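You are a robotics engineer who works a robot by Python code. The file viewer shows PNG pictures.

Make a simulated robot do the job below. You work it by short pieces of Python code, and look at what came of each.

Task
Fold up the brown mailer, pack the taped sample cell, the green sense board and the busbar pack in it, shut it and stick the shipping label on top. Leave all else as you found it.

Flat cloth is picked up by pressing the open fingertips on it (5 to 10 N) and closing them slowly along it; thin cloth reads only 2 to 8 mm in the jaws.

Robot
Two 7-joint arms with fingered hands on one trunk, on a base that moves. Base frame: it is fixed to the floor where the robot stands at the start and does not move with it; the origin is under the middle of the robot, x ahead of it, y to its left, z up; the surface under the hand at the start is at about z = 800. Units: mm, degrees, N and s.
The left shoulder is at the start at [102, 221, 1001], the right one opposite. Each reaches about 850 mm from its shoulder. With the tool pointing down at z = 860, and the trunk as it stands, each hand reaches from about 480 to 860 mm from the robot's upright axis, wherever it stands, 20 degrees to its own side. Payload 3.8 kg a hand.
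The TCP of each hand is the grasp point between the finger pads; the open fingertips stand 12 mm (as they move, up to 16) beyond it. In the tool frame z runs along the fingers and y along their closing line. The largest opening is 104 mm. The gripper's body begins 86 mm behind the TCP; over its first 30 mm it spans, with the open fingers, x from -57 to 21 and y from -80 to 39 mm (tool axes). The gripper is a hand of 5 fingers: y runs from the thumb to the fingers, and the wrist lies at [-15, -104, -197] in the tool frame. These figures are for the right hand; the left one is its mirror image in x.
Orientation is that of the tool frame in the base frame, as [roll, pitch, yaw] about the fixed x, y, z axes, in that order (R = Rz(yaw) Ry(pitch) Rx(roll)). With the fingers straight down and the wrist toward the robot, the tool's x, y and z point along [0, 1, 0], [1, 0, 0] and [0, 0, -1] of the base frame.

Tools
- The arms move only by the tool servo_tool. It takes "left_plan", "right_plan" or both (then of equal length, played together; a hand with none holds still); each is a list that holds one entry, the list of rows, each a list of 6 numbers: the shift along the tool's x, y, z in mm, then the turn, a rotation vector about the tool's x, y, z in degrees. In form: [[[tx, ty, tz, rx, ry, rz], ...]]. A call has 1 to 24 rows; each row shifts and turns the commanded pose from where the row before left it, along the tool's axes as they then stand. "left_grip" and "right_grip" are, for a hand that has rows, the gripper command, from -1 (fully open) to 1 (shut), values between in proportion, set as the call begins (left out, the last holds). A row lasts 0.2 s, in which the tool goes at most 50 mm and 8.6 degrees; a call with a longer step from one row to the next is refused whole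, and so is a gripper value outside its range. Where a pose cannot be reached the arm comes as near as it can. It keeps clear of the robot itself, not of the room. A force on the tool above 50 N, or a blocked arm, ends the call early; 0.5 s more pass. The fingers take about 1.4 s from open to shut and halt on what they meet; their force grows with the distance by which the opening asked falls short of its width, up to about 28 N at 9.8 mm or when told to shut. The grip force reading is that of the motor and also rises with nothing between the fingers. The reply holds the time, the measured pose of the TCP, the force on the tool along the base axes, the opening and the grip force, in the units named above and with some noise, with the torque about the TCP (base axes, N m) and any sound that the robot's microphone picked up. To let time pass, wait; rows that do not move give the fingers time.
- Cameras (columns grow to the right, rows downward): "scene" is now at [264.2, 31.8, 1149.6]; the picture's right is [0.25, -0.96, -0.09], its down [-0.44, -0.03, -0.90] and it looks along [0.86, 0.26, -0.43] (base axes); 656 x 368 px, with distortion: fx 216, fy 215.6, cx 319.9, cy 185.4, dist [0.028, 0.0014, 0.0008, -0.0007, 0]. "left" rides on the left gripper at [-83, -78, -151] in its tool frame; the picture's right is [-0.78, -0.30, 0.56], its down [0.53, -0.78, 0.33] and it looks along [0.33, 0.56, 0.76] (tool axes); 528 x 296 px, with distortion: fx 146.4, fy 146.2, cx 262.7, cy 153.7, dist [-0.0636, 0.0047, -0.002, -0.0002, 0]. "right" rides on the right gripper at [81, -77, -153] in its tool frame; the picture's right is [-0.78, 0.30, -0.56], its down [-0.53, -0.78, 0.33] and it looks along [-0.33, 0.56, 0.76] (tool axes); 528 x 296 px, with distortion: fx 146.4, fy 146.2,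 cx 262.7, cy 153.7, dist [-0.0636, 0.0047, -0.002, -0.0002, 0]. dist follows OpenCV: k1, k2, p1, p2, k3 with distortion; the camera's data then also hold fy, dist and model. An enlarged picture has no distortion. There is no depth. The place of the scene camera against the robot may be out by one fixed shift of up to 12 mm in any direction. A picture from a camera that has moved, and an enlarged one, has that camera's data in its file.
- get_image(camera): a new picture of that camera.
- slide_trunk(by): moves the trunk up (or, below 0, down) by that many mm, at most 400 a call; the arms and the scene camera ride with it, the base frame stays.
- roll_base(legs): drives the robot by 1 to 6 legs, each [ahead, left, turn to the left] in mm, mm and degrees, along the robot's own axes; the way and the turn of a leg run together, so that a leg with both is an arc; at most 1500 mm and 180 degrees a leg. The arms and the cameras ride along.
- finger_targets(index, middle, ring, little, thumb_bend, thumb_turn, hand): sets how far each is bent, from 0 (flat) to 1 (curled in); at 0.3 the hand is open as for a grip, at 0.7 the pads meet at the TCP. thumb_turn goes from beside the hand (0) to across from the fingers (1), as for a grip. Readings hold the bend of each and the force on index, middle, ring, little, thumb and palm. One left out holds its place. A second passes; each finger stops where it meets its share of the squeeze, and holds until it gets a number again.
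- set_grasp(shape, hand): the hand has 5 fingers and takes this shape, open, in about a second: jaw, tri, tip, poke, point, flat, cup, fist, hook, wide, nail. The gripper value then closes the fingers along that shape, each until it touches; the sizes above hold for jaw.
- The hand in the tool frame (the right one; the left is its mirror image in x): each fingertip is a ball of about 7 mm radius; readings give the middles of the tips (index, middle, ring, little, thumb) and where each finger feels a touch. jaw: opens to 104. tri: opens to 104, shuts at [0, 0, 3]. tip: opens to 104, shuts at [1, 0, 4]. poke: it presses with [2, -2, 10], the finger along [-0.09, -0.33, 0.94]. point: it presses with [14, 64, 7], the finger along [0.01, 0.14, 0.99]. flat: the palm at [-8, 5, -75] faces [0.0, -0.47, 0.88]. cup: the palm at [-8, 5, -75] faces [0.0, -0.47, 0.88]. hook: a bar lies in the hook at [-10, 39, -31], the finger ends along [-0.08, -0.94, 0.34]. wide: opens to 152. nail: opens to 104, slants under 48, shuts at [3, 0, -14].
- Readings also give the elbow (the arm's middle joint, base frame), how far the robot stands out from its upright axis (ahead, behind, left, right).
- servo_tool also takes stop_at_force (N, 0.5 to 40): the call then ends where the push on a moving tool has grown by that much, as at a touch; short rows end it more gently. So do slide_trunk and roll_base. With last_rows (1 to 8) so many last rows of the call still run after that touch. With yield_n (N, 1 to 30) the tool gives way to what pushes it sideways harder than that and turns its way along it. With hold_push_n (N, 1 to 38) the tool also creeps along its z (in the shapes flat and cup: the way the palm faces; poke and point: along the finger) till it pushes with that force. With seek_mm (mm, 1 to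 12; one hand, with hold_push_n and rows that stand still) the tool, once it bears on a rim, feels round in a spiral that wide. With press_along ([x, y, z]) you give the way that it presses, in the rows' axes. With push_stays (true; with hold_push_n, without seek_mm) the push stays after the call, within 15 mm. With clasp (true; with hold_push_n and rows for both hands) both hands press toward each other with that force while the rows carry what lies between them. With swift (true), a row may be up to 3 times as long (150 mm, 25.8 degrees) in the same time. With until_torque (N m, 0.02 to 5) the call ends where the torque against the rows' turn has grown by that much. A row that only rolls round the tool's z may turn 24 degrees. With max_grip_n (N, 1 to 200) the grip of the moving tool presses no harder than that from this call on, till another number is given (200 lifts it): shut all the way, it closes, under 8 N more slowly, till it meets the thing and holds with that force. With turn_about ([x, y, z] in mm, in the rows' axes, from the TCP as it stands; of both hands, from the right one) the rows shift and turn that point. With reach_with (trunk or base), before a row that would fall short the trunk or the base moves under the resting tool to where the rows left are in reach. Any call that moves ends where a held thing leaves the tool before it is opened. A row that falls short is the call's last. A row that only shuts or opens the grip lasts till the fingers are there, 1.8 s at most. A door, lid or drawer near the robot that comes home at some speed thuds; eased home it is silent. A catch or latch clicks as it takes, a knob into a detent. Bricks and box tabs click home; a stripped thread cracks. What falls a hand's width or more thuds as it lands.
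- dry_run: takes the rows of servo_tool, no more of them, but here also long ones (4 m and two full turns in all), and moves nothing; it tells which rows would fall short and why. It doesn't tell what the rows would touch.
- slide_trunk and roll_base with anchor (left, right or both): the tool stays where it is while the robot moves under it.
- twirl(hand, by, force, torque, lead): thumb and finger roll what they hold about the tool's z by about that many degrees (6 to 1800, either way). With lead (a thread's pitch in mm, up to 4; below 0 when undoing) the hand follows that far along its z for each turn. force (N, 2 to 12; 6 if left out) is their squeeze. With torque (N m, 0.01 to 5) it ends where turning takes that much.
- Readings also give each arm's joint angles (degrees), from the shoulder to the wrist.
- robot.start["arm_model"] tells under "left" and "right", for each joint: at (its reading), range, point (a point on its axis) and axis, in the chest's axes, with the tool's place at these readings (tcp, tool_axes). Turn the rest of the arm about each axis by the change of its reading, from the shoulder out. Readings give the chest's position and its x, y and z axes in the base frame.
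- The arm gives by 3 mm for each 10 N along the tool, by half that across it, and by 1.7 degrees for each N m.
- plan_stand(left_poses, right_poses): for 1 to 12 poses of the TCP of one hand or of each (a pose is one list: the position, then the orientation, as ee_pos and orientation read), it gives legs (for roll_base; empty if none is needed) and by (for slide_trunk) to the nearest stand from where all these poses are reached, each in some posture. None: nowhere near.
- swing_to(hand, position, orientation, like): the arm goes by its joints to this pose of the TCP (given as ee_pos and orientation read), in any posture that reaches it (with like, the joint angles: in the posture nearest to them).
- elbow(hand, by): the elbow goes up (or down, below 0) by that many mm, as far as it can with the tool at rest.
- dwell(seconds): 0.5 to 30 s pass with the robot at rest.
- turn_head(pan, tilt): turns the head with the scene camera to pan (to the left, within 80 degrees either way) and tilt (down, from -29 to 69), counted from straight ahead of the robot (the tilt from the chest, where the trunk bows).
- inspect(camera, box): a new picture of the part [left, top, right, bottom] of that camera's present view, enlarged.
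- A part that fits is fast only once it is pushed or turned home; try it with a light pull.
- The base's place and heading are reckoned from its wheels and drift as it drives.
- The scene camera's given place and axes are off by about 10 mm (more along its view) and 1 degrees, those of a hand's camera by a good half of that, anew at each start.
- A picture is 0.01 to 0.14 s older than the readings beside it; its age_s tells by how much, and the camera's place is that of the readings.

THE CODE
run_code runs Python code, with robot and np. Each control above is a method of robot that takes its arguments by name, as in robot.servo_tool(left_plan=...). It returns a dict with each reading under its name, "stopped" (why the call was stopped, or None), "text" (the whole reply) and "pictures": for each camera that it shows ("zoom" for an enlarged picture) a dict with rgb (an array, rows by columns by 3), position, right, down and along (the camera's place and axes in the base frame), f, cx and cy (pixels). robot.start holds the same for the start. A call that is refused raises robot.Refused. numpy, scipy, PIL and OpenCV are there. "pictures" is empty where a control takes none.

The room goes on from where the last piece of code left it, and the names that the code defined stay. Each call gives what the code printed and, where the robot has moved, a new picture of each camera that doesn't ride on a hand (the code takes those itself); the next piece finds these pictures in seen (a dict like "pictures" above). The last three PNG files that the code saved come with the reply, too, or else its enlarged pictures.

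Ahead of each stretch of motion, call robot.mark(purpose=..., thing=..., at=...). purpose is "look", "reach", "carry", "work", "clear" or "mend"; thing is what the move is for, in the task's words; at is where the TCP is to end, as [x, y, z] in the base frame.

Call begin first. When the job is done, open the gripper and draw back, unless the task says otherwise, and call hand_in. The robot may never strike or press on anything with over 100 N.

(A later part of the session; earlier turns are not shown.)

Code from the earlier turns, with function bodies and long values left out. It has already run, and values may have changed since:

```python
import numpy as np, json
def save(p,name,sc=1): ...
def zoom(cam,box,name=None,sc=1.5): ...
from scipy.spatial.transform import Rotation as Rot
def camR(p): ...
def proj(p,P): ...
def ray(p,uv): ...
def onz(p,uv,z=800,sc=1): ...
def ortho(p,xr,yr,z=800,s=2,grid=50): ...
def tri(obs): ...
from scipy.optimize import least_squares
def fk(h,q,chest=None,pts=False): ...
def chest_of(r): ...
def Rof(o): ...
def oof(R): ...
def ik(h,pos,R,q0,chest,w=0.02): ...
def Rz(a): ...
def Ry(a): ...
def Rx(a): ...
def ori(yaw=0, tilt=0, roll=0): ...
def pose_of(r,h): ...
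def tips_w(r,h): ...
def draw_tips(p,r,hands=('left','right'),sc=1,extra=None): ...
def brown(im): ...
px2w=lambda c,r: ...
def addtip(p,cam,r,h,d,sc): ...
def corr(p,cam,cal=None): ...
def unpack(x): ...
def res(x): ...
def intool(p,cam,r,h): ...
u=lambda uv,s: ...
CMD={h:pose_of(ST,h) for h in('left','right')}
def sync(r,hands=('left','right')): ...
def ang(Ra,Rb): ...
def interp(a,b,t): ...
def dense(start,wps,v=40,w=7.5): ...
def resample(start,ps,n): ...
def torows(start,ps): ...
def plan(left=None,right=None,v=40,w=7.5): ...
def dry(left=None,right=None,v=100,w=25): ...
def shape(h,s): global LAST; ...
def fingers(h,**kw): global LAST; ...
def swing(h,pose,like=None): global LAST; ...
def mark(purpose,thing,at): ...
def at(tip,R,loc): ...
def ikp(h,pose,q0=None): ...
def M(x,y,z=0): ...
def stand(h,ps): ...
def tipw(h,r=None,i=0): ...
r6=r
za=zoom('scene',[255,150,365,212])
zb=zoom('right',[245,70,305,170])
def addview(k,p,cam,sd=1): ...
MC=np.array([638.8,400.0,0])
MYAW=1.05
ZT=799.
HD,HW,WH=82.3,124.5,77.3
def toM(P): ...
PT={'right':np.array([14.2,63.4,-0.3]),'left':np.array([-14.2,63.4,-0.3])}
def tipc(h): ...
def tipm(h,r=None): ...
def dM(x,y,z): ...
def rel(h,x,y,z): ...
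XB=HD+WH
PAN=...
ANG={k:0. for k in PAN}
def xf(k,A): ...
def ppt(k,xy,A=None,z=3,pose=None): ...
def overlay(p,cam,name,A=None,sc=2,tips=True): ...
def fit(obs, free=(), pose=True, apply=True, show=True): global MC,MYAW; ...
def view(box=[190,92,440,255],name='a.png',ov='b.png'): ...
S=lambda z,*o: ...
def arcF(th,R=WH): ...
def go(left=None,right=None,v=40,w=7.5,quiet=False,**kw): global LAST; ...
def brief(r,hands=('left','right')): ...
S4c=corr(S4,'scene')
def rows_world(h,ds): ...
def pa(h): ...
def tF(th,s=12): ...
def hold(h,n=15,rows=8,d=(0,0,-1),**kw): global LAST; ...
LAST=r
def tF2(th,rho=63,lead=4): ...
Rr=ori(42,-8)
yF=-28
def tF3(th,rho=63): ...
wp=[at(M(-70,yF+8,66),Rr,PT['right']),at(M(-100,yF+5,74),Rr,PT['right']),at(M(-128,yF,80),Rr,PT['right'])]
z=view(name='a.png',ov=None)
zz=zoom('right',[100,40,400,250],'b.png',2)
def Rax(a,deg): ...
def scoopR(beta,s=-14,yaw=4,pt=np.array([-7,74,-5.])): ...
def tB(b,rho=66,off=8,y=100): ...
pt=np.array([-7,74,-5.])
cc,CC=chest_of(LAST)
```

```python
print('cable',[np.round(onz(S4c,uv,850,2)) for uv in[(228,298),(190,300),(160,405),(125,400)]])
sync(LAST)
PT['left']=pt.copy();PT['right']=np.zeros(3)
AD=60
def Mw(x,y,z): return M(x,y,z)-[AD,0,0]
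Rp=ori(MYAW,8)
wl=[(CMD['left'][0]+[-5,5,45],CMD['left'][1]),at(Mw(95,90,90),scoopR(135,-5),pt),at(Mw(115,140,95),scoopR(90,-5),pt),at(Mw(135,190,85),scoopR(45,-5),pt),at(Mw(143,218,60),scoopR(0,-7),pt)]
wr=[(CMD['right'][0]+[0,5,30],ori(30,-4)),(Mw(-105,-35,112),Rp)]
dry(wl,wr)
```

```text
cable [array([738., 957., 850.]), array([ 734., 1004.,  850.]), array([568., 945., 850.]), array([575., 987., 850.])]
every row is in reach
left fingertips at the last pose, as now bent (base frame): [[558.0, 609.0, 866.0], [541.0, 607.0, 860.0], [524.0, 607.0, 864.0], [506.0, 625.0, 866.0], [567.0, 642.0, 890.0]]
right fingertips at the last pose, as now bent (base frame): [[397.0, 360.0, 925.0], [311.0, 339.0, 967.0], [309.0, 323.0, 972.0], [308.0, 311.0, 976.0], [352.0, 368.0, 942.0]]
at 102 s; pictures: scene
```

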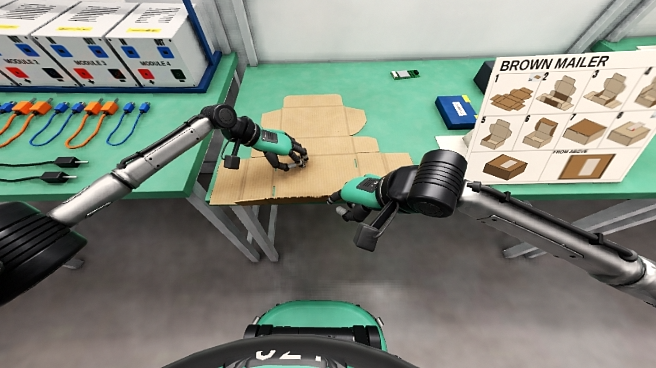

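```python
mark('reach','brown mailer back wall',wl[-1][0]+[AD,0,0])
r=go(left=wl,right=wr,v=35,w=8.4)
fingers('left',index=0.2,middle=0.2,ring=0.2,little=0.2,thumb_turn=0,thumb_bend=0.15)
shape('right','jaw')
r=robot.roll_base(legs=[[AD,0,0]]);LAST=r;brief(r);print(r['robot x, y, heading'],r['left_fingertips'],r['left_bend'],r['right_fingertips']);sync(r)
z=view([130,80,440,255],name='a.png',ov='b.png')
zl=robot.get_image(camera='left')['pictures']['left'];save(zl,'c.png',2)
```

```text
t 108.6 stopped: None
left pos [554.0, 616.6, 923.5] ori [-86.2, -1.8, -173.8] F [-0.4, -0.2, 0.8] T [0.01, 0.01, 0.0] w 27.5 g 0.1 ff [0.1, 0.1, 0.0, 0.0, 0.1, 0.0]
right pos [325.3, 348.4, 910.3] ori [172.0, 0.1, 92.8] F [-0.4, -0.1, 0.1] T [0.0, 0.01, 0.01] w 34.1 g 0.1 ff [0.0, 0.0, 0.0, 0.0, 0.0, 0.1]
  lag left [ 2.46 -1.02 -9.56] 3.7 q [45.8, 42.9, -38.5, 57.3, 112.3, -80.9, 89.8] elb [195.0, 798.7, 1071.5] tip [ 82.87 223.77  50.15] [-6.5, 59.6, 2.5] touch None
  lag right [ 1.38 -0.96 -0.7 ] 0.1 q [19.4, 33.8, -60.1, 140.6, -9.8, -95.9, 61.3] elb [104.5, 31.3, 980.8] tip [-163.59  -33.03  111.3 ] [7.9, 73.2, -4.3] touch None
left [[-7.9, 69.1, -2.0], [11.7, 75.3, 0.2], [28.6, 74.2, -5.3], [48.4, 62.6, -23.8], [-101.9, -42.4, -62.1]] [0.22, 0.2, 0.2, 0.22, 0.35, 0.18] [0.1, 0.1, 0.0, 0.0, 0.1, 0.0] None
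right jaw [[6.4, 59.0, 2.7], [-10.6, 50.9, 3.8], [-26.4, 52.9, 2.0], [-43.5, 47.6, -14.5], [1.2, -57.2, 1.4]] [0.3, 0.36, 0.35, 0.41, 0.33, 0.97]
t 112.5 stopped: None
left pos [613.1, 615.4, 921.1] ori [-86.1, -1.8, -173.8] F [0.9, 0.6, -0.2] T [0.03, 0.0, -0.01] w 155.2 g 0.1 ff [0.0, 0.0, 0.1, 0.0, 0.1, 0.0]
right pos [385.6, 349.0, 910.8] ori [172.0, 0.2, 92.8] F [0.3, -0.5, 0.6] T [0.01, 0.0, 0.02] w 99.0 g 0.0 ff [0.0, 0.1, 0.1, 0.1, 0.1, 0.1]
[56.3, 399.1, -0.5] [[-7.9, 69.1, -2.0], [11.7, 75.3, 0.2], [28.6, 74.2, -5.3], [48.4, 62.6, -23.8], [-107.7, -39.8, -86.6]] [0.22, 0.2, 0.2, 0.22, 0.14, 0.04] [[6.4, 59.0, 2.7], [-11.1, 57.8, 4.1], [-26.5, 58.1, 1.9], [-41.7, 53.8, -16.7], [0.0, -59.2, 1.1]]
at 112 s; pictures: scene, a.png, b.png, c.png
```

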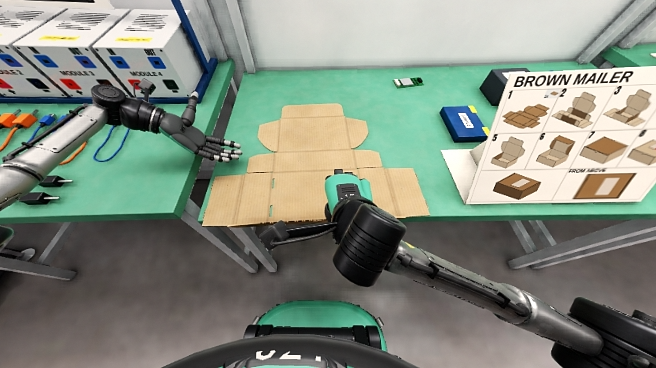

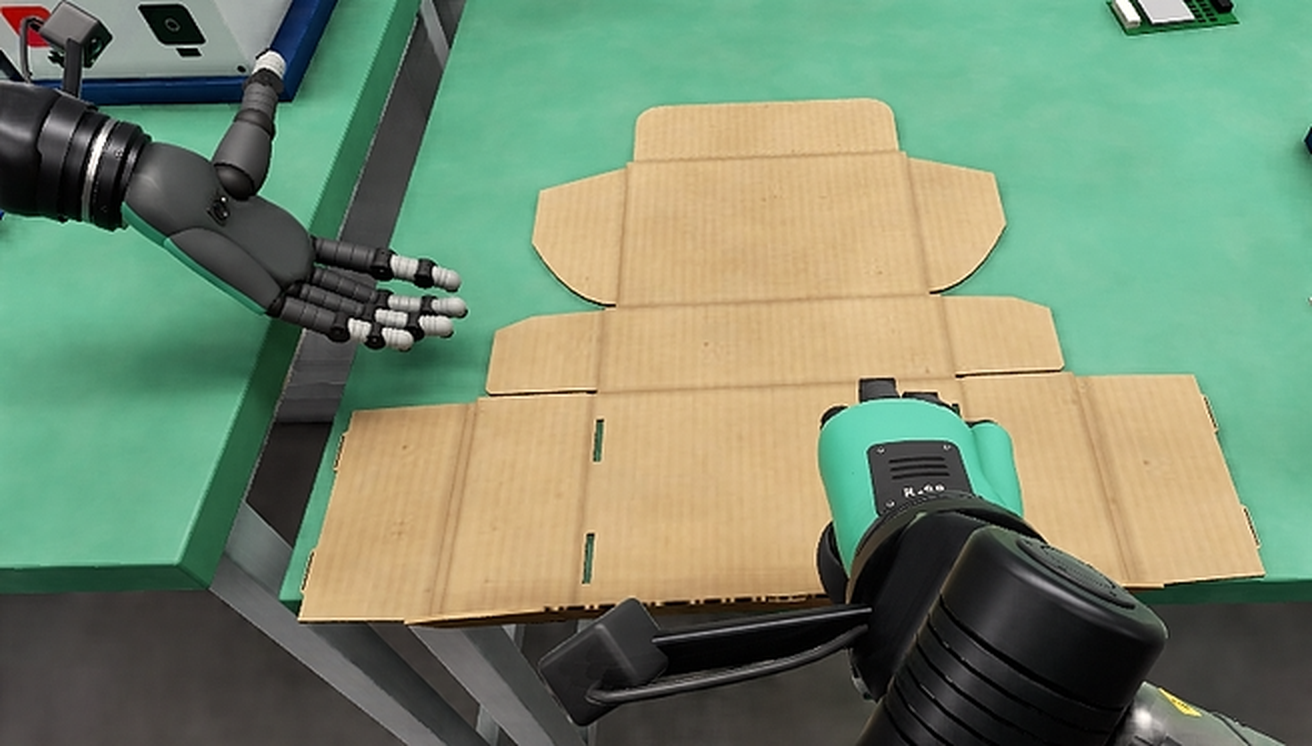

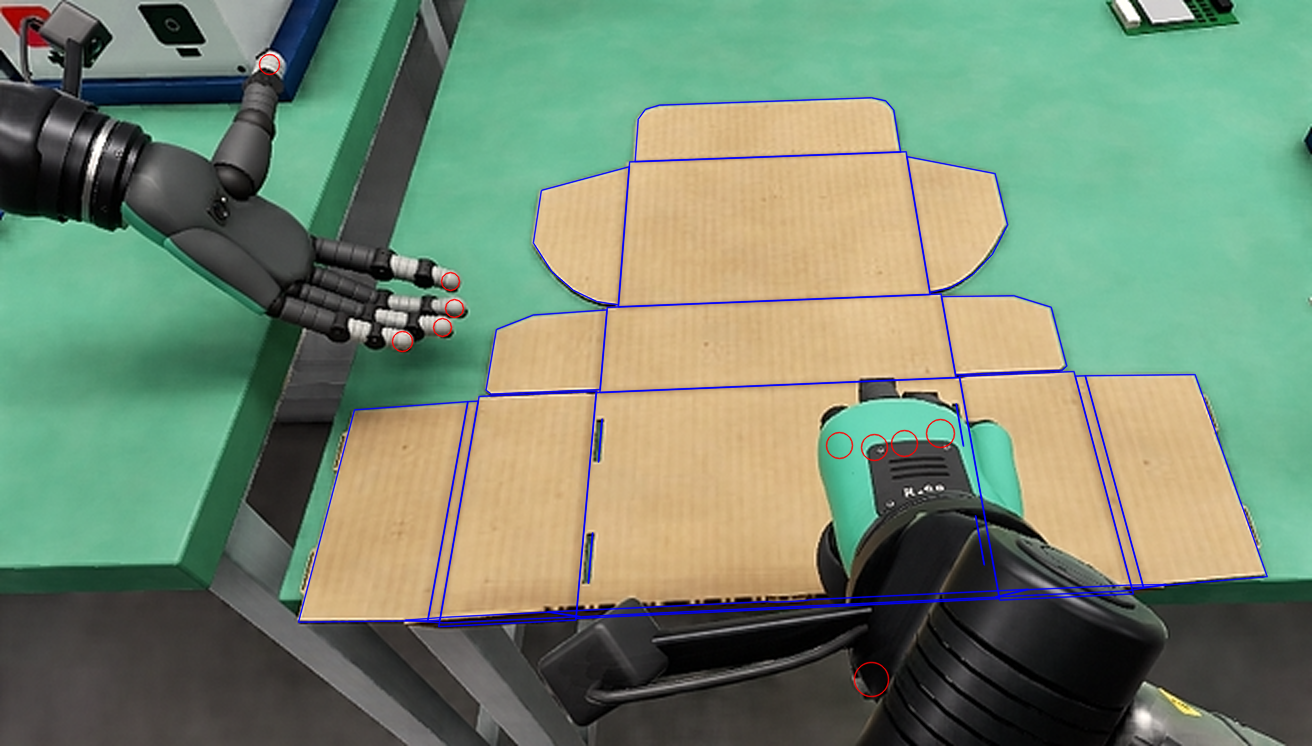

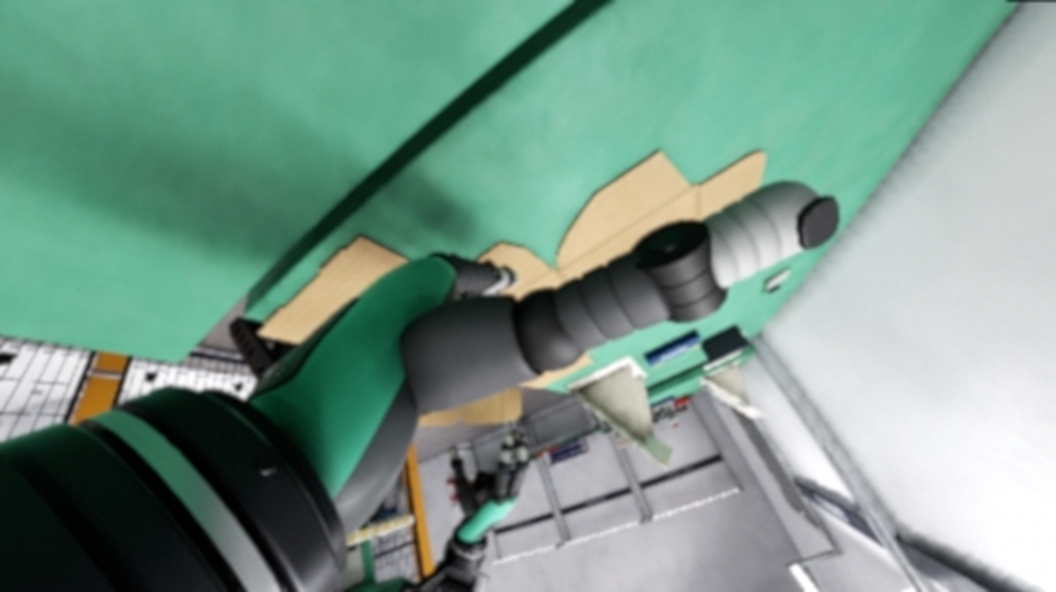

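```python
Rp=ori(MYAW,12)
tg=(M(-103.5,-38,58),Rp)
dry(right=[tg,(M(-117,-38,58),Rp),(M(-136,-38,42),ori(MYAW,18))])
mark('reach','brown mailer front wall',tg[0])
r=go(right=[(M(-112,-38,90),Rp),tg],v=9,right_grip=0.2,quiet=True)
r=go(right=[tg]*5,right_grip=1,max_grip_n=15)
print(r['right_fingertips'])
zz=zoom('right',[150,70,380,240],'b.png',2);
```

```text
every row is in reach
right fingertips at the last pose, as now bent (base frame): [[409.0, 353.0, 857.0], [410.0, 336.0, 855.0], [410.0, 320.0, 858.0], [401.0, 304.0, 874.0], [297.0, 341.0, 821.0]]
t 117.6 stopped: None
right pos [385.5, 345.5, 858.2] ori [168.0, 0.2, 92.8] F [-1.3, 0.9, 1.1] T [0.05, -0.04, -0.01] w 0.0 g 15.2 ff [9.6, 1.7, 2.3, 0.1, 13.4, 0.0]
  lag right [-0.07 -0.94  1.2 ] 0.2 q [14.6, 37.8, -64.5, 134.6, -19.9, -84.2, 67.7] elb [136.1, 13.2, 984.1] tip [-103.61  -38.93   59.2 ] [7.0, 3.9, 4.5] touch [[6.7, -0.6, 5.1], [-10.9, -1.1, 3.2], [-27.4, -1.0, 0.8], None, [-0.7, -3.8, 1.6]]
  other left [0.0, -0.8, 0.7] [140.99 219.48  49.36]
[[7.0, 3.9, 4.5], [-11.3, 5.6, 1.2], [-27.4, 3.8, 0.1], [-43.2, 1.4, -12.1], [-0.3, -9.1, 2.8]]
at 118 s; pictures: scene, b.png
```

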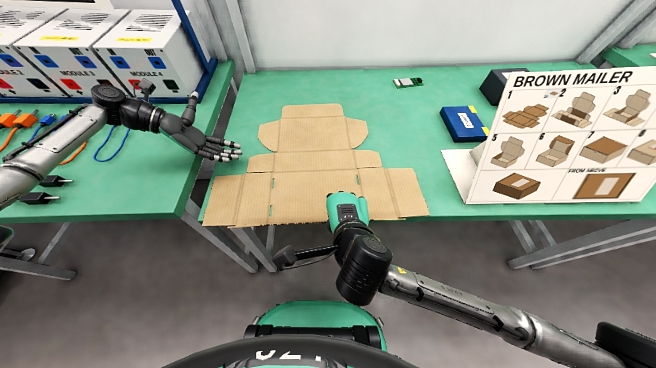

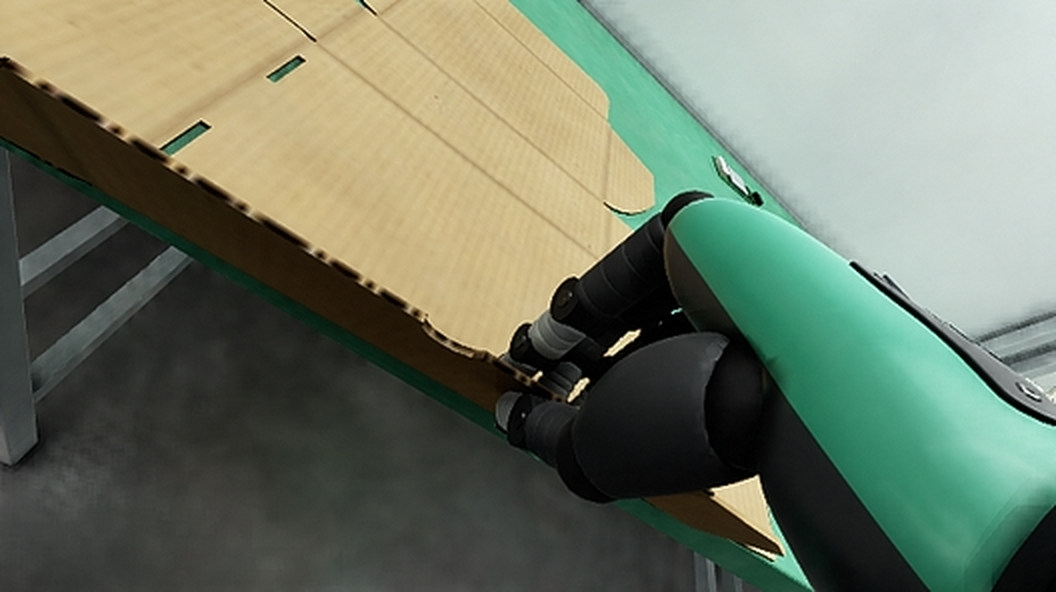

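```python
wp=[(M(-120,-38,58.5),ori(MYAW-1.5,12)),(M(-128,-38,51),ori(MYAW-1.5,15)),(M(-137,-38,42),ori(MYAW-1.5,19))]
mark('work','brown mailer front wall',wp[-1][0])
r=go(right=wp,v=4)
z=view([130,80,440,255],name='a.png',ov='b.png')
zl=zoom('left',[110,60,400,200],'c.png',2)
```

```text
t 120.5 stopped: None
right pos [353.5, 346.2, 844.3] ori [160.5, -0.1, 91.4] F [0.8, 2.5, 5.1] T [0.0, -0.2, 0.03] w 0.0 g 14.9 ff [13.6, 2.5, 3.1, 0.0, 15.8, 0.0]
  lag right [1.39 1.44 3.3 ] 0.5 q [9.2, 40.0, -72.4, 134.5, -38.1, -82.4, 76.8] elb [112.7, 6.9, 983.7] tip [-135.54  -36.64   45.3 ] [8.4, 3.8, 3.8] touch [[7.8, -1.1, 5.0], [-10.6, -1.3, 4.2], [-27.5, -2.2, 2.6], None, [0.3, -6.6, -4.1]]
  other left [-0.5, -0.2, -0.2] [140.68 219.65  49.47]
at 121 s; pictures: scene, a.png, b.png, c.png
```

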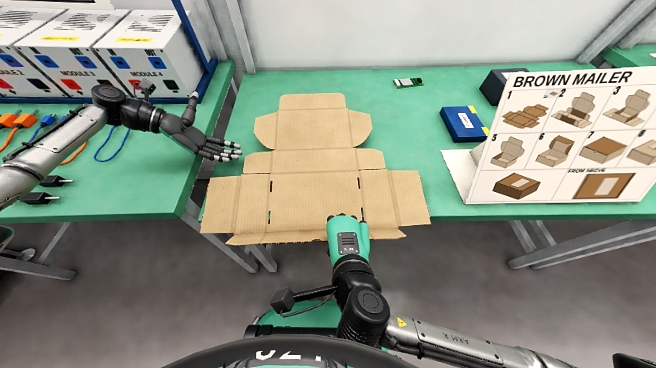

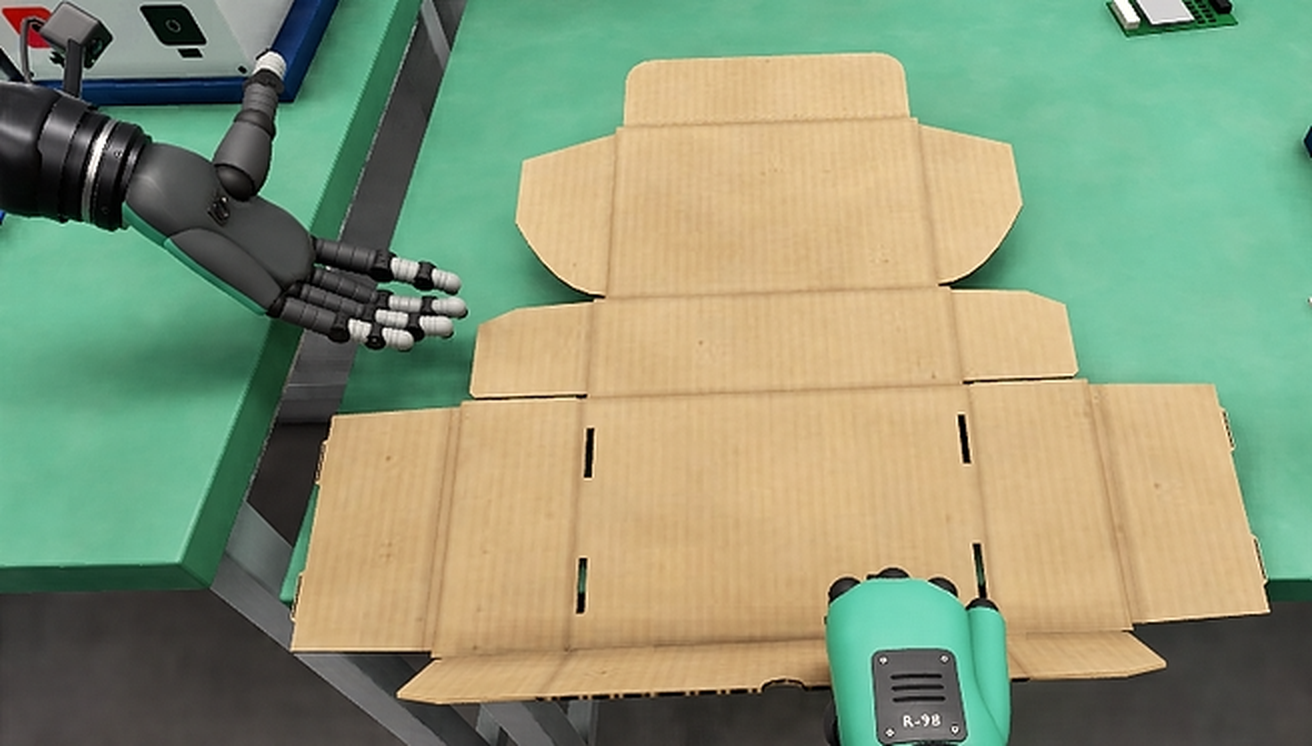

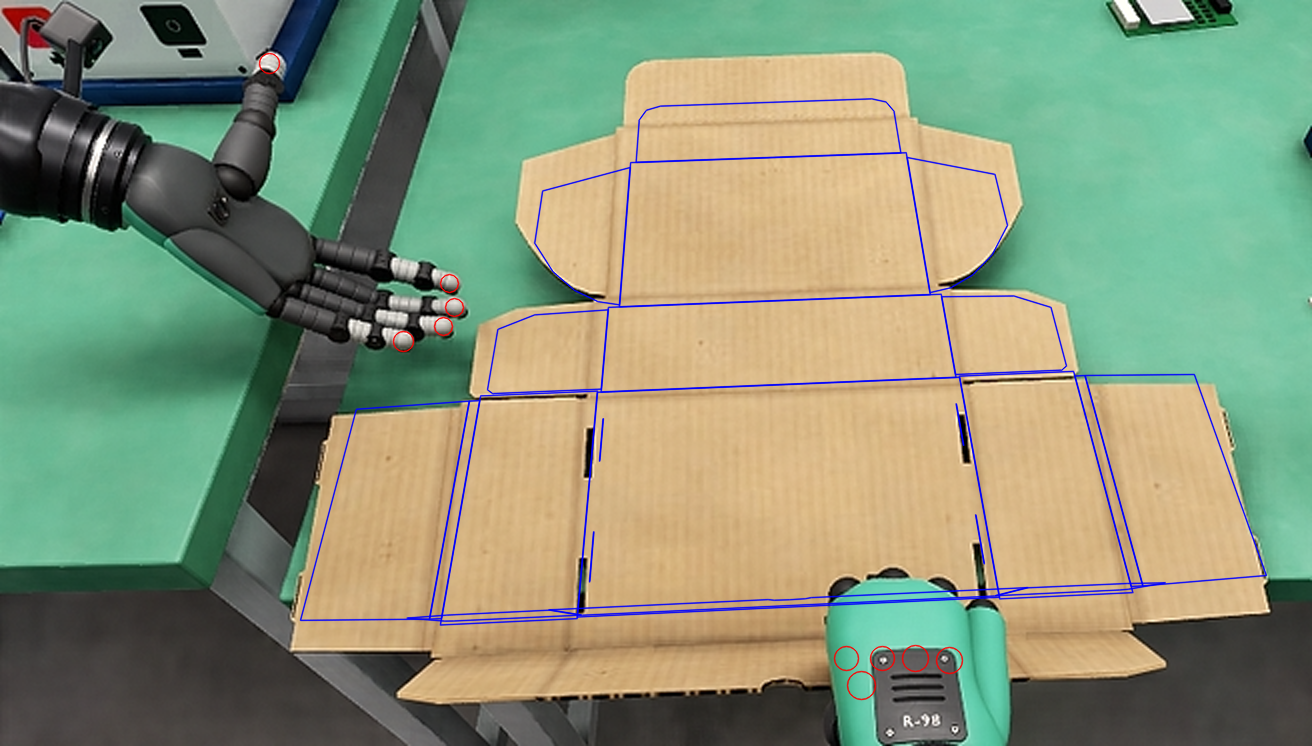

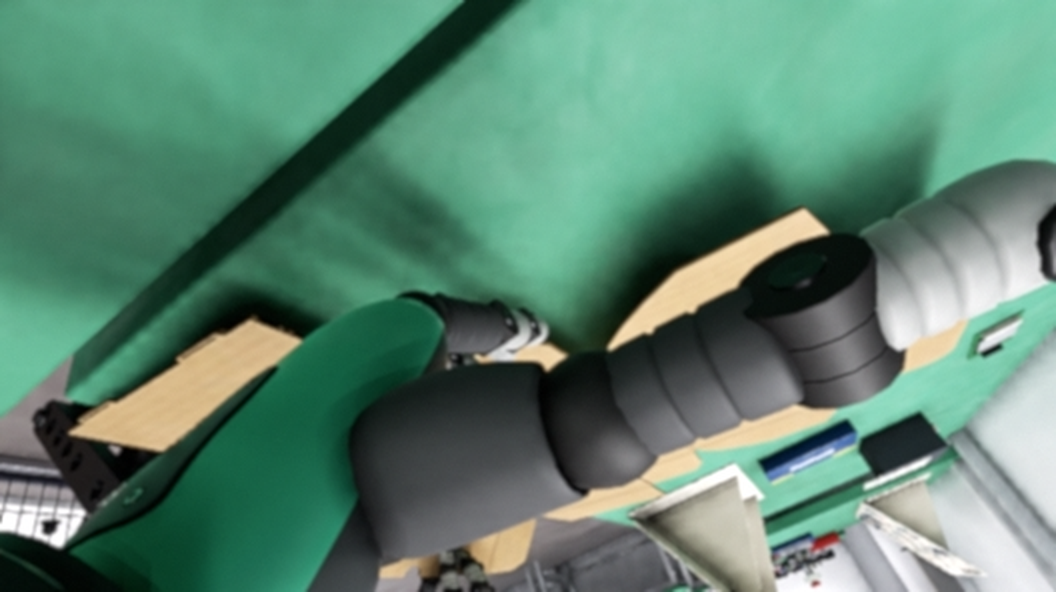

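```python
def fit6(obs,free):
    def pts(x,k,xy):
        A=dict(ANG);A.update(zip(free,x[6:]));R,t=xf(k,A);P=np.array([*xy,3.])@R.T+t
        return P@(Rz(x[3])@Ry(-x[4])@Rx(x[5])).T+x[:3]
    def f(x):
        o=[]
        for p,cam,sc,k,xy,uv in obs:
            q=corr(p,cam);P=pts(x,k,xy);o.append((proj(q,P)-u(uv,sc))*np.linalg.norm(P-q['position'])/q['f'])
        return np.r_[np.concatenate(o),(x-x0)*0.003]
    x0=np.r_[MC[:2],ZT,MYAW,0,0,[ANG[k] for k in free]];s=least_squares(f,x0,loss='soft_l1')
    print(np.round(s.x,1),np.round(s.fun[:2*len(obs)],1));return s.x,(lambda k,xy:pts(s.x,k,xy))
x6,P6=fit6(S(z,('IL',(76.3,286.5),(332,416)),('IL',(-76.3,286.5),(292,650)),('IR',(76.3,-286.5),(1215,385)),('IR',(-76.3,-286.5),(1269,611)),('base',(60,119),(591,429)),('base',(-60,119),(580,611)),('base',(60,-119),(961,415)),('eBL',(XB-17,200),(479,325)),('eBR',(XB-17,-200),(1065,303)),('dL',(XB+128,183),(523,161)),('dR',(XB+128,-183),(1011,144)),('dL',(XB+69,183),(517,223)),('dR',(XB+69,-183),(1022,204)),('eFL',(-XB+17,200),(397,695)),('eFR',(-XB+17,-200),(1167,666))),('F','B','lid'))
for k,xy in[('eBL',(HD+3,200)),('eBL',(XB-17,200)),('B',(HD,122)),('B',(XB,122)),('dL',(XB+69,183)),('IL',(76.3,286.5))]: print(k,xy,P6(k,xy))
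print(tips_w(LAST,'left'))
```

```text
[466.7 392.  807.2   2.3   9.5  -0.5  57.9  -1.9  -0.1] [ 1.6 -0.5 -0.5  0.7 -1.3 -1.6  0.6  1.   0.2 -0.4  0.5  0.8 -0.4 -0.2  0.1 -0.5 -0.  -0.   0.6 -0.2  0.  -0.2 -0.6  0.1  0.2  0.9 -0.3  0.5 -0.4 -0.5]
eBL (85.3, 200) [542.7  595.2  822.51]
eBL (142.6, 200) [599.45 597.44 830.11]
B (82.3, 122) [542.71 517.15 822.76]
B (159.6, 122) [619.27 520.16 833.01]
dL (228.6, 183) [685.31 583.8  841.47]
IL (76.3, 286.5) [530.47 681.29 820.39]
[[617.51 614.66 851.54]
 [598.56 608.64 848.03]
 [581.17 612.28 849.24]
 [559.65 629.2  860.17]
 [709.71 715.74 953.91]]
at 121 s; pictures: none, as the robot has not moved
```

```python
fingers('left',little=0.1)
pt=np.array([-7.9,69.5,-2.3]);PT['left']=pt
MYAW=2.3;MC=np.array([466.7,392,0])
sync(LAST,['left'])
def sR(beta,s,yaw=0): return scoopR(beta,s,yaw,pt)
wl=[at([614,614,835],sR(3,3),pt),at([614,610,818.5],sR(4,3),pt),at([614,590,818],sR(4,1),pt),at([615,570,818],sR(4,-3),pt)]
wr=[(CMD['right'][0]+[-3,0,-3.5],CMD['right'][1])]*4
mark('reach','brown mailer back wall',wl[-1][0])
r=go(left=wl,right=wr,v=8)
print(tips_w(r,'left'))
z=view([130,80,440,255],name='a.png',ov=None)
zl=zoom('left',[110,60,400,200],'c.png',2)
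```

```text
left [[-7.7, 71.0, -3.4], [11.7, 75.3, 0.2], [28.6, 74.2, -5.3], [49.8, 70.4, -29.8], [-107.7, -39.8, -86.6]] [0.21, 0.2, 0.2, 0.11, 0.14, 0.04] [0.0, 0.1, 0.0, 0.1, 0.1, 0.0] None
t 124.6 stopped: None
left pos [602.8, 571.0, 887.4] ori [-87.1, 3.2, 179.5] F [0.6, 0.1, 0.7] T [0.0, -0.03, -0.03] w 156.1 g 0.2 ff [0.0, 0.1, 0.0, 0.0, 0.0, 0.1]
right pos [347.3, 346.1, 841.0] ori [160.8, -0.2, 91.7] F [-1.1, 1.4, 5.2] T [-0.03, -0.08, 0.1] w 0.0 g 15.1 ff [10.0, 2.7, 3.4, 0.0, 14.6, 0.0]
  lag left [-0.53 -0.3   0.41] 0.3 q [45.3, 36.9, -40.2, 54.1, 108.5, -79.4, 81.1] elb [264.9, 775.1, 1056.3] tip [154.87 171.6   19.42] [-7.7, 71.0, -3.4] touch None
  lag right [-1.81  1.34  3.5 ] 0.4 q [8.6, 40.4, -73.0, 134.5, -38.7, -82.1, 77.2] elb [107.6, 5.4, 986.5] tip [-121.15  -41.07   42.  ] [5.7, 2.8, 3.9] touch [[5.1, -1.8, 4.4], [-11.9, -0.6, 4.1], [-27.6, -0.6, 1.0], None, [0.1, -6.1, -3.2]]
[[614.45 570.7  816.86]
 [595.28 567.06 811.67]
 [578.41 572.75 811.55]
 [557.32 597.6  812.91]
 [709.13 658.58 928.72]]
at 125 s; pictures: scene, a.png, c.png
```

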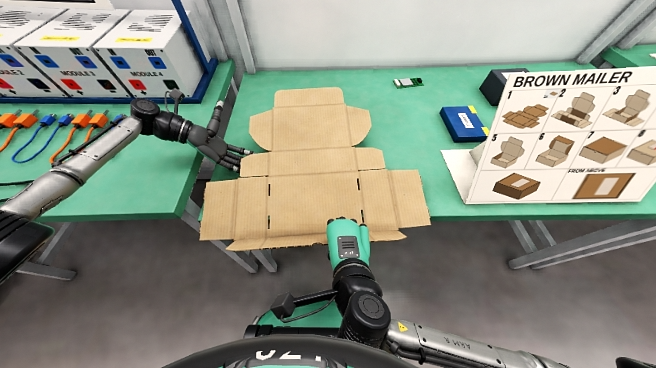

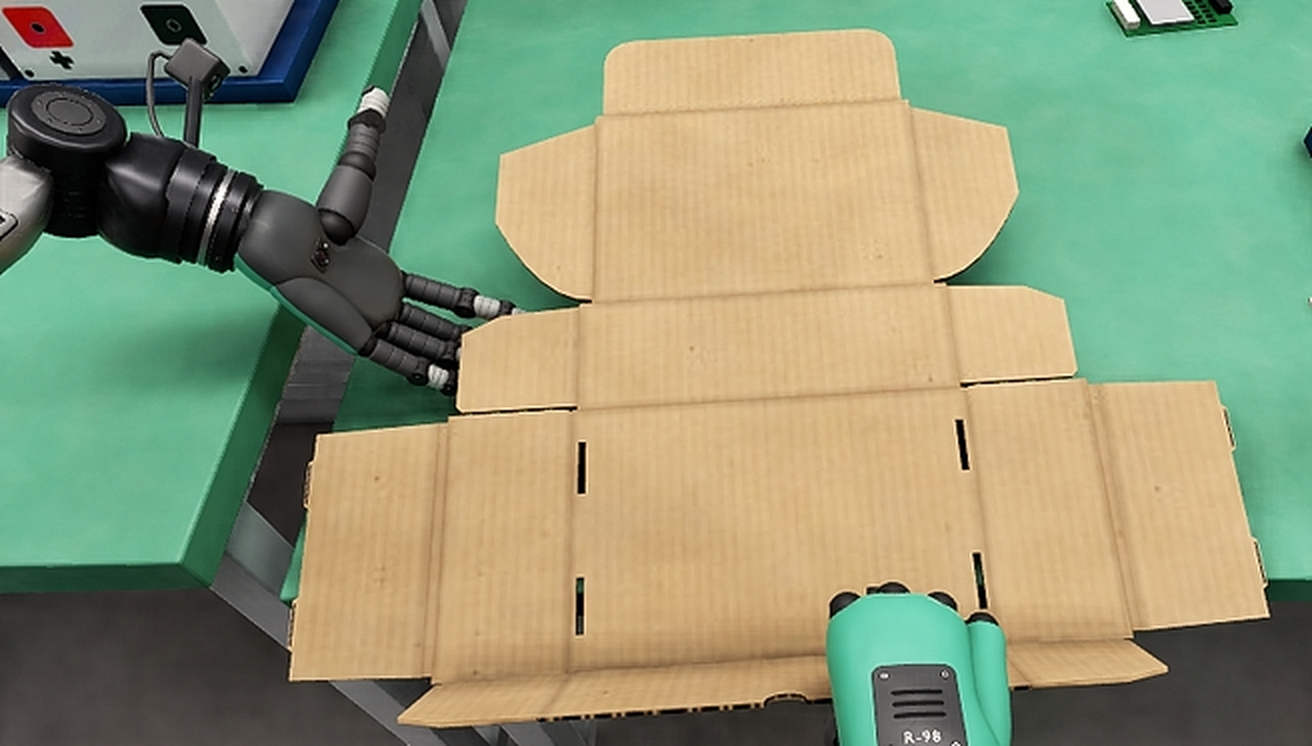

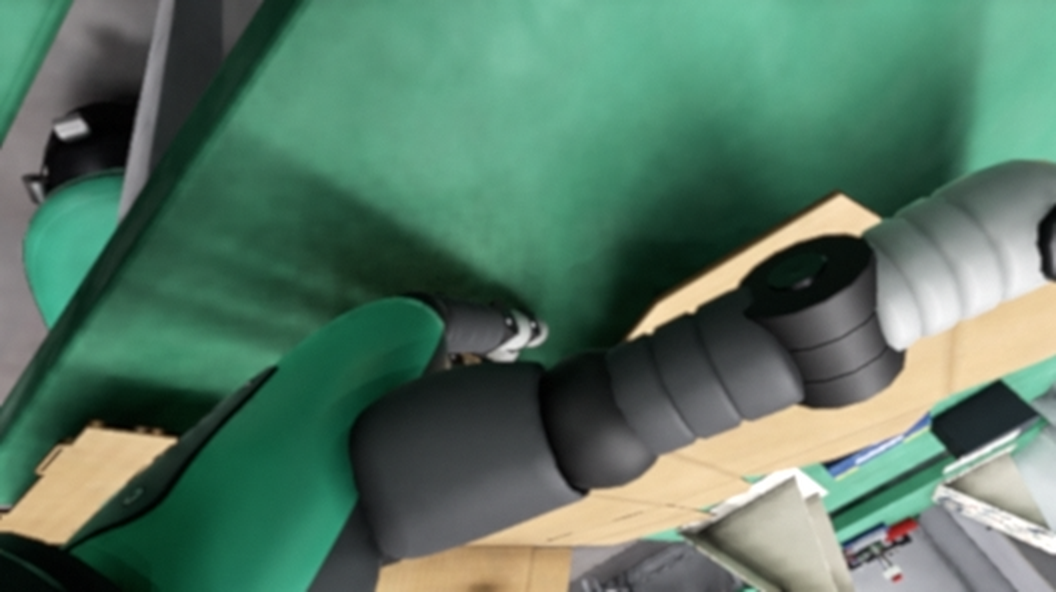

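```python
wl=[at([612,545,819],sR(5,-8),pt),at([611,520,820],sR(6,-12),pt),at([610,497,821],sR(8,-14),pt)]
mark('reach','brown mailer back wall',wl[-1][0])
r=go(left=wl,right=[CMD['right']]*3,v=10)
z=view([130,80,440,255],name='a.png',ov=None)
wr=[(np.array([356,347,848.]),ori(1,16)),(np.array([367,347,857.5]),ori(0.3,12))]
wl=[at([613,497,821],sR(8,-14),pt),at([617,497,821],sR(10,-14),pt)]
mark('work','brown mailer front wall',wr[-1][0])
r=go(left=wl,right=wr,v=4)
print(tips_w(r,'left'),r['left_finger forces'])
z=view([130,80,440,255],name='b.png',ov=None)
```

```text
t 127.3 stopped: None
left pos [594.2, 511.6, 889.4] ori [-76.2, 6.8, 178.1] F [0.7, 1.2, 0.4] T [0.01, -0.03, -0.06] w 156.1 g 0.0 ff [0.0, 0.0, 0.1, 0.0, 0.0, 0.8]
right pos [347.9, 345.1, 838.5] ori [160.9, -0.1, 91.4] F [-2.2, 0.7, 3.6] T [0.03, -0.05, -0.05] w 0.0 g 15.3 ff [11.3, 1.4, 1.3, 0.0, 14.1, 0.1]
  lag left [ 0.06 -0.11  1.84] 0.5 q [41.3, 30.2, -36.7, 53.0, 113.2, -77.9, 74.2] elb [260.4, 744.9, 1033.7] tip [147.    98.92  23.77] [-7.7, 71.0, -3.4] touch None
  lag right [-1.21  0.34  1.  ] 0.1 q [8.6, 40.4, -72.9, 134.3, -38.7, -82.1, 77.4] elb [107.6, 5.4, 986.5] tip [-120.59  -42.09   39.5 ] [6.6, 3.3, 3.9] touch [[5.9, -0.4, 4.3], [-10.1, -2.2, 2.7], [-26.7, -2.5, 0.1], None, [0.2, -6.1, 0.9]]
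t 129.4 stopped: None
left pos [598.8, 509.8, 889.1] ori [-76.3, 8.3, 177.5] F [-1.7, 1.7, 4.5] T [0.07, 0.42, -0.03] w 157.6 g 3.1 ff [0.3, 0.1, 0.1, 5.9, 0.0, 0.7]
right pos [366.6, 345.6, 858.1] ori [167.8, 0.1, 90.3] F [0.0, 0.0, 1.5] T [0.02, -0.02, -0.01] w 0.0 g 14.9 ff [10.7, 1.2, 1.2, 0.0, 13.3, 0.1]
  lag left [-0.53 -2.1   2.04] 0.6 q [43.2, 28.6, -36.8, 49.4, 112.6, -79.1, 71.4] elb [272.5, 739.6, 1035.3] tip [153.11  96.75  23.89] [-7.5, 74.7, -5.0] touch [None, None, None, [52.7, 77.3, -28.8], None]
  lag right [-0.4 -1.4  0.6] 0.2 q [12.0, 36.9, -66.3, 136.2, -24.5, -87.4, 69.7] elb [125.2, 21.2, 978.0] tip [-101.88  -42.35   59.1 ] [6.6, 3.3, 3.9] touch [[5.6, -0.7, 4.8], [-9.5, -2.5, 2.3], [-26.6, -3.2, -0.2], None, [0.5, -4.3, 1.5]]
[[616.29 496.19 817.2 ]
 [596.99 491.83 815.07]
 [580.56 498.16 812.4 ]
 [562.56 524.21 806.3 ]
 [706.73 598.74 922.61]] [0.3, 0.1, 0.1, 5.9, 0.0, 0.7]
at 129 s; pictures: scene, a.png, b.png
```

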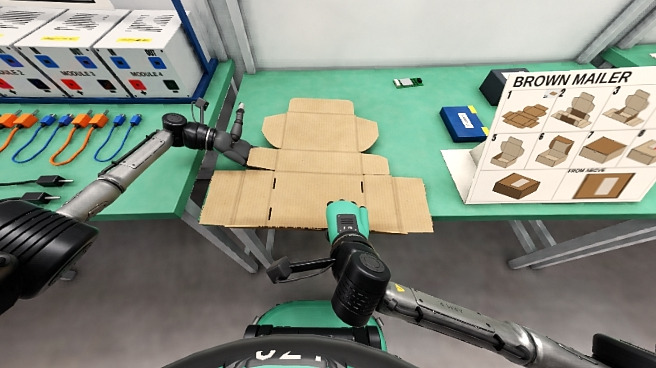

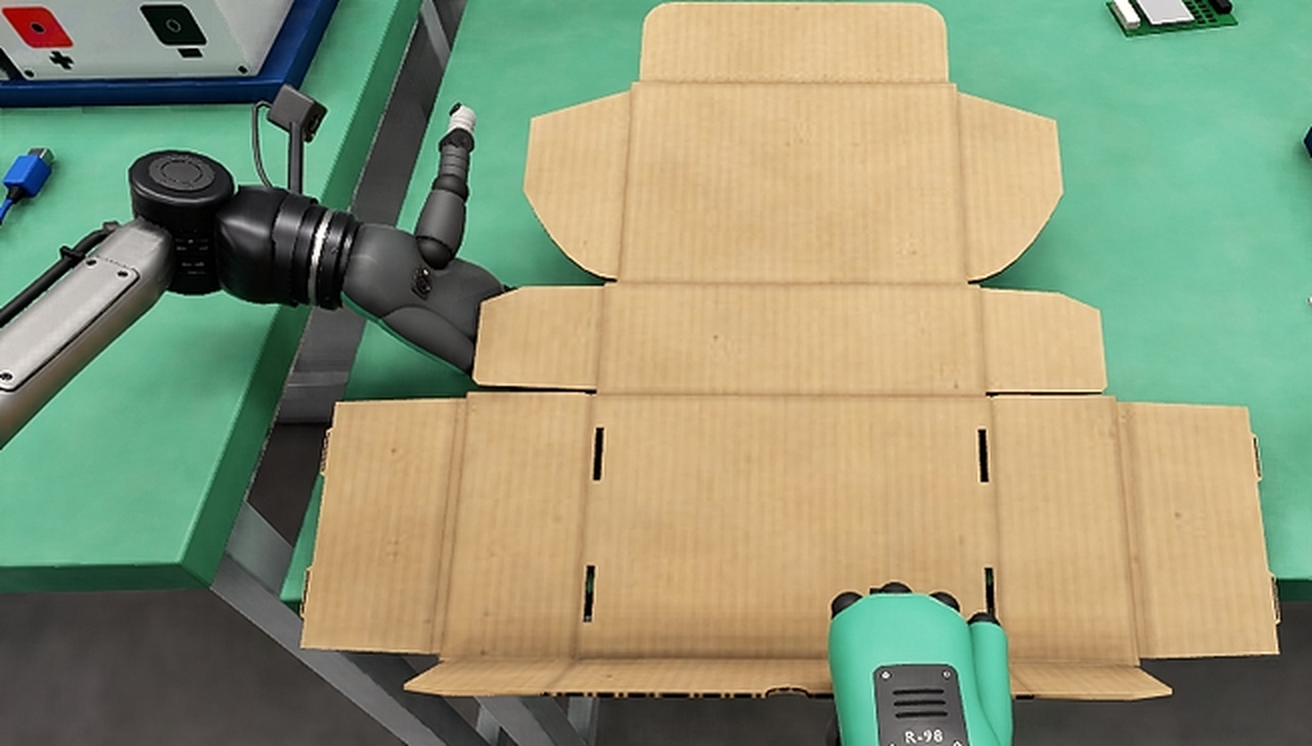

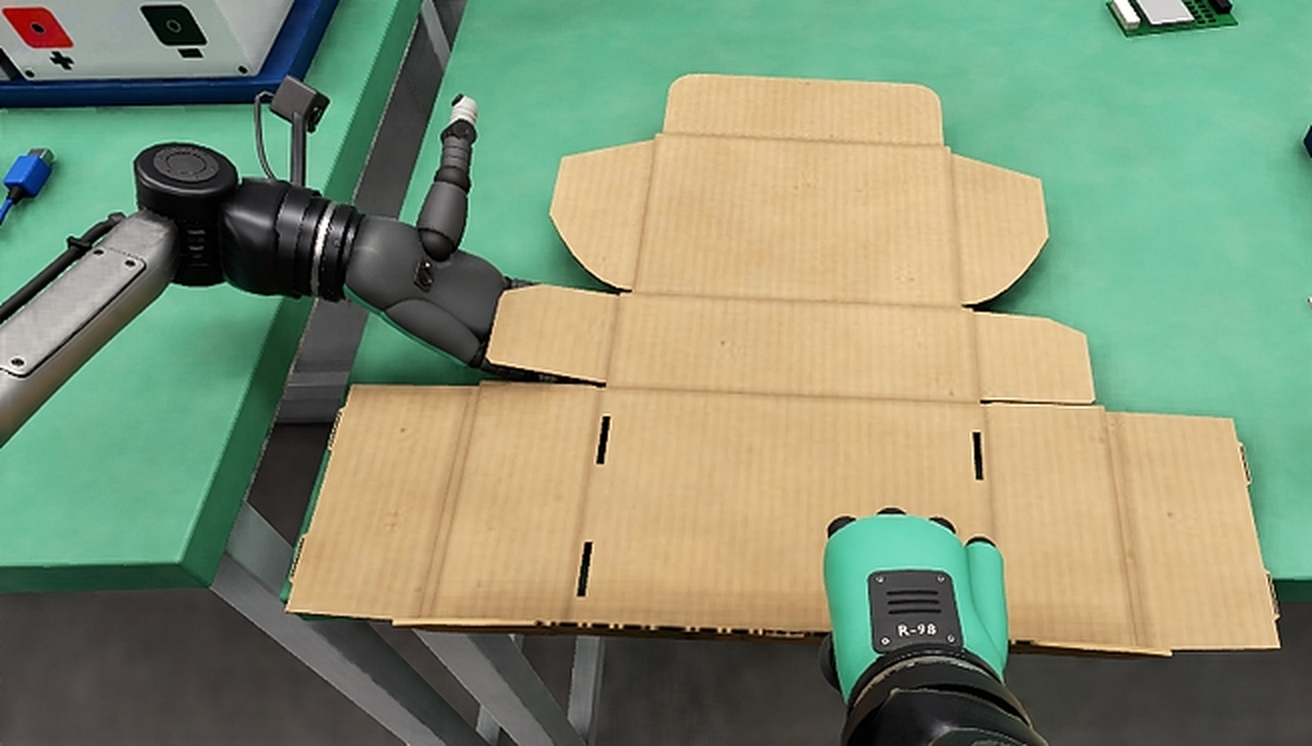

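```python
ANG['F']=66
x6,P6=fit6(S(z,('IL',(76.3,286.5),(351,385)),('IL',(-76.3,286.5),(285,610)),('IR',(76.3,-286.5),(1233,419)),('IR',(-76.3,-286.5),(1280,648)),('base',(60,119),(606,417)),('base',(-60,119),(581,596)),('base',(60,-119),(976,433)),('eBL',(XB-17,200),(500,293)),('eBR',(XB-17,-200),(1087,336)),('dL',(XB+128,183),(562,158)),('dR',(XB+128,-183),(1041,180)),('dL',(XB+69,183),(550,213)),('dR',(XB+69,-183),(1048,236)),('eFL',(-XB+17,200),(392,622)),('eFR',(-XB+17,-200),(1173,655))),('F','B','lid','eBL'))
for k,xy in[('eBL',(HD+3,200)),('eBL',(XB-17,200)),('B',(HD,122)),('B',(XB,122)),('dL',(XB+69,183)),('IL',(76.3,286.5)),('base',(0,0))]: print(k,xy,P6(k,xy))
```

```text
[463.9 385.5 811.2  -1.7   5.8   2.1  74.6  -1.   -1.9  11.5] [ 0.5 -0.8 -0.7  1.1 -1.9  0.7 -0.8  1.4  0.7 -0.4 -0.1 -0.2  0.4 -1.   0.7 -0.  -0.1 -3.3  0.4  0.1 -0.1 -0.9 -0.3  1.6  0.9  0.4 -0.7  0.7  0.5 -0.9]
eBL (85.3, 200) [552.37 580.22 845.43]
eBL (142.6, 200) [609.44 578.53 850.3 ]
B (82.3, 122) [548.7  504.79 826.92]
B (159.6, 122) [625.69 502.5  833.49]
dL (228.6, 183) [696.24 561.48 839.32]
IL (76.3, 286.5) [547.09 669.31 832.23]
base (0, 0) [463.6  385.39 814.13]
at 129 s; pictures: none, as the robot has not moved
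```

```python
A=intool(za,'scene',r6,'left');B=intool(zb,'right',r6,'left')
for n,a,b in[('thumb IP hub',(199,394),(441,117)),('thumb MCP',(45,335),(462,25)),('idx PIP hub',(379,291),(524,197)),('idx MCP',(262,170),(572,88)),('mid DIP hub',(222,279),(506,127))]:
    print(n,tri([(A,u(a,2)),(B,u(b,2))]))
A2=intool(za,'scene',r6,'right');B2=intool(zb,'right',r6,'right')
for n,a,b in[('thumb IP hub',(1145,600),(465,537)),('idx PIP hub',(947,409),(577,357)),('mid DIP hub',(1174,438),(602,549))]:
    print(n,tri([(A2,u(a,2)),(B2,u(b,2))]))
```

```text
thumb IP hub (array([-23.96,   7.73, -27.93]), [array([-0.1,  0.4]), array([0.2, 0. ])])
thumb MCP (array([ -6.2 , -18.47, -42.77]), [array([ 1.1, -3.7]), array([-2.1, -0.1])])
idx PIP hub (array([-19.96,  51.44, -41.05]), [array([ 0.7, -1.8]), array([-1. , -0.1])])
idx MCP (array([-12.32,  30.16, -79.99]), [array([-0.3,  0.7]), array([0.4, 0.1])])
mid DIP hub (array([  2.08,  21.81, -32.31]), [array([ 0.3, -0.8]), array([-0.4, -0. ])])
thumb IP hub (array([ 22.79,  11.05, -25.76]), [array([ 0. , -0.1]), array([-0.1, -0. ])])
idx PIP hub (array([ 20.34,  51.7 , -40.94]), [array([ 0.4, -0.7]), array([-0.6, -0.2])])
mid DIP hub (array([ -3.93,  24.08, -29.94]), [array([ 1.3, -1.5]), array([-1.5, -0.7])])
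at 129 s; pictures: none, as the robot has not moved
```

```python
def hand_spheres(h,pose,tips=None,kind='point'):
    sx=1 if h=='right' else -1
    T=np.array(tips if tips is not None else LAST[h+'_fingertips'],float)*[sx,1,1]
    MCP=np.array([[10,30,-80],[-10,32,-80],[-28,29,-78],[-45,22,-72.]]);Ls=[(45,41),(49,44),(46,42),(36,34)]
    out=[]
    def seg(a,b,r0,r1,name,n=4):
        for t in np.linspace(0,1,n): out.append((np.array(a)*(1-t)+np.array(b)*t,r0*(1-t)+r1*t,name))
    for i in range(4):
        d=T[i]-MCP[i];L=np.linalg.norm(d);a,b=Ls[i]
        if T[i][2]<-40 and T[i][1]<10: P=np.array([[0,20,-32],[-11,22,-31],[-27,18,-35],[-42,12,-44]][i],float)
        else:
            x=min((L*L+a*a-b*b)/(2*L),a);hh=np.sqrt(max(a*a-x*x,0));n=np.array([0,d[2],-d[1]]);n/=np.linalg.norm(n);P=MCP[i]+d/L*x+n*hh
        seg(MCP[i],P,11,9.5,'f%d'%i);seg(P,T[i],9.5,7,'t%d'%i,5)
    C=np.array([3,-35,-95.]);tt=T[4]
    if tt[1]>15: M_,I_=np.array([6,-19,-43.]),np.array([14,9,-27.])
    else:
        d=tt-C;n=np.array([0,-1,0.]);k=max(0,102-np.linalg.norm(d))*1.2;M_=C+d*0.5+n*k;I_=C+d*0.78+n*k*0.8
    seg(C,M_,22,14,'thenar');seg(M_,I_,12,10,'thumb',3);seg(I_,tt,10,8,'thtip',3)
    for x in(5,-15,-38): seg([x,20,-88],[-15+(x+15)*0.5,-42,-125],17,24,'palm')
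    seg([-15,-62,-141],[-15,-104,-197],36,46,'wrist',3);seg([20,-85,-170],[86,-83,-160],8,8,'bracket');out.append((np.array([86,-83,-162.]),25,'cam'))
    P=np.array([o[0] for o in out])*[sx,1,1]
    return P@pose[1].T+pose[0],np.array([o[1] for o in out]),[o[2] for o in out]
from matplotlib.path import Path as _P
def panel_dist(k,P,A):
    R,t=xf(k,A);Q=((P-MC-[0,0,ZT])@Rz(MYAW)-t)@R;poly=np.array(PAN[k][2],float)
    ins=_P(poly).contains_points(Q[:,:2]);a=poly;b=np.roll(poly,-1,0);d=b-a
    s=np.clip(((Q[:,None,:2]-a)*d).sum(-1)/np.maximum((d*d).sum(-1),1e-9),0,1);e=np.linalg.norm(Q[:,None,:2]-a-s[...,None]*d,axis=-1).min(1);e[ins]=0
    return np.hypot(e,Q[:,2]-1.5)-1.5
def clear(h,pose,A=None,tips=None,thr=8,skip=(),other=None,otips=None):
    A={**ANG,**(A or {})};P,r_,nm=hand_spheres(h,pose,tips);res={}
    D={k:panel_dist(k,P,A)-r_ for k in PAN if k not in skip}
    D['table']=np.where((P[:,0]>418-r_)&(P[:,1]<692+r_),P[:,2]-ZT-r_,99);D['bench']=np.where((P[:,0]>410-r_)&(P[:,1]>720-r_),P[:,2]-847-r_,99)
    if other is not None:
        P2,r2,_=hand_spheres('left' if h=='right' else 'right',other,otips);D['hand']=(np.linalg.norm(P[:,None]-P2,axis=-1)-r2).min(1)-r_
    for k,d in D.items():
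        for i in np.where(d<thr)[0]: res[k+':'+nm[i]]=min(res.get(k+':'+nm[i],99),round(d[i]))
    return res
PTIPS={'right':[[14.2,63.4,-0.3],[-9.5,-6.8,-58.2],[-24.8,-9.2,-63.2],[-37.8,-10,-67.2],[17.9,31,-27.5]]}
PTIPS['left']=(np.array(PTIPS['right'])*[-1,1,1]).tolist()
MC=np.array([466,388,0.]);MYAW=0.5;ANG.update(F=69,B=0,lid=0,eBL=0)
PT['right']=np.array([14.2,63.4,-0.3])
for yaw,t in((20,-6),(28,-6),(20,0)):
    p=at(M(0,25,10),ori(yaw,t),PT['right'])
    for lid in(0,-15,-30): print(yaw,t,lid,clear('right',p,dict(B=135,lid=lid),PTIPS['right']))
```

```text
Traceback (most recent call last):
  File "code66", line 24, in <module>
    from matplotlib.path import Path as _P
ModuleNotFoundError: No module named 'matplotlib'
at 129 s; pictures: none, as the robot has not moved
```

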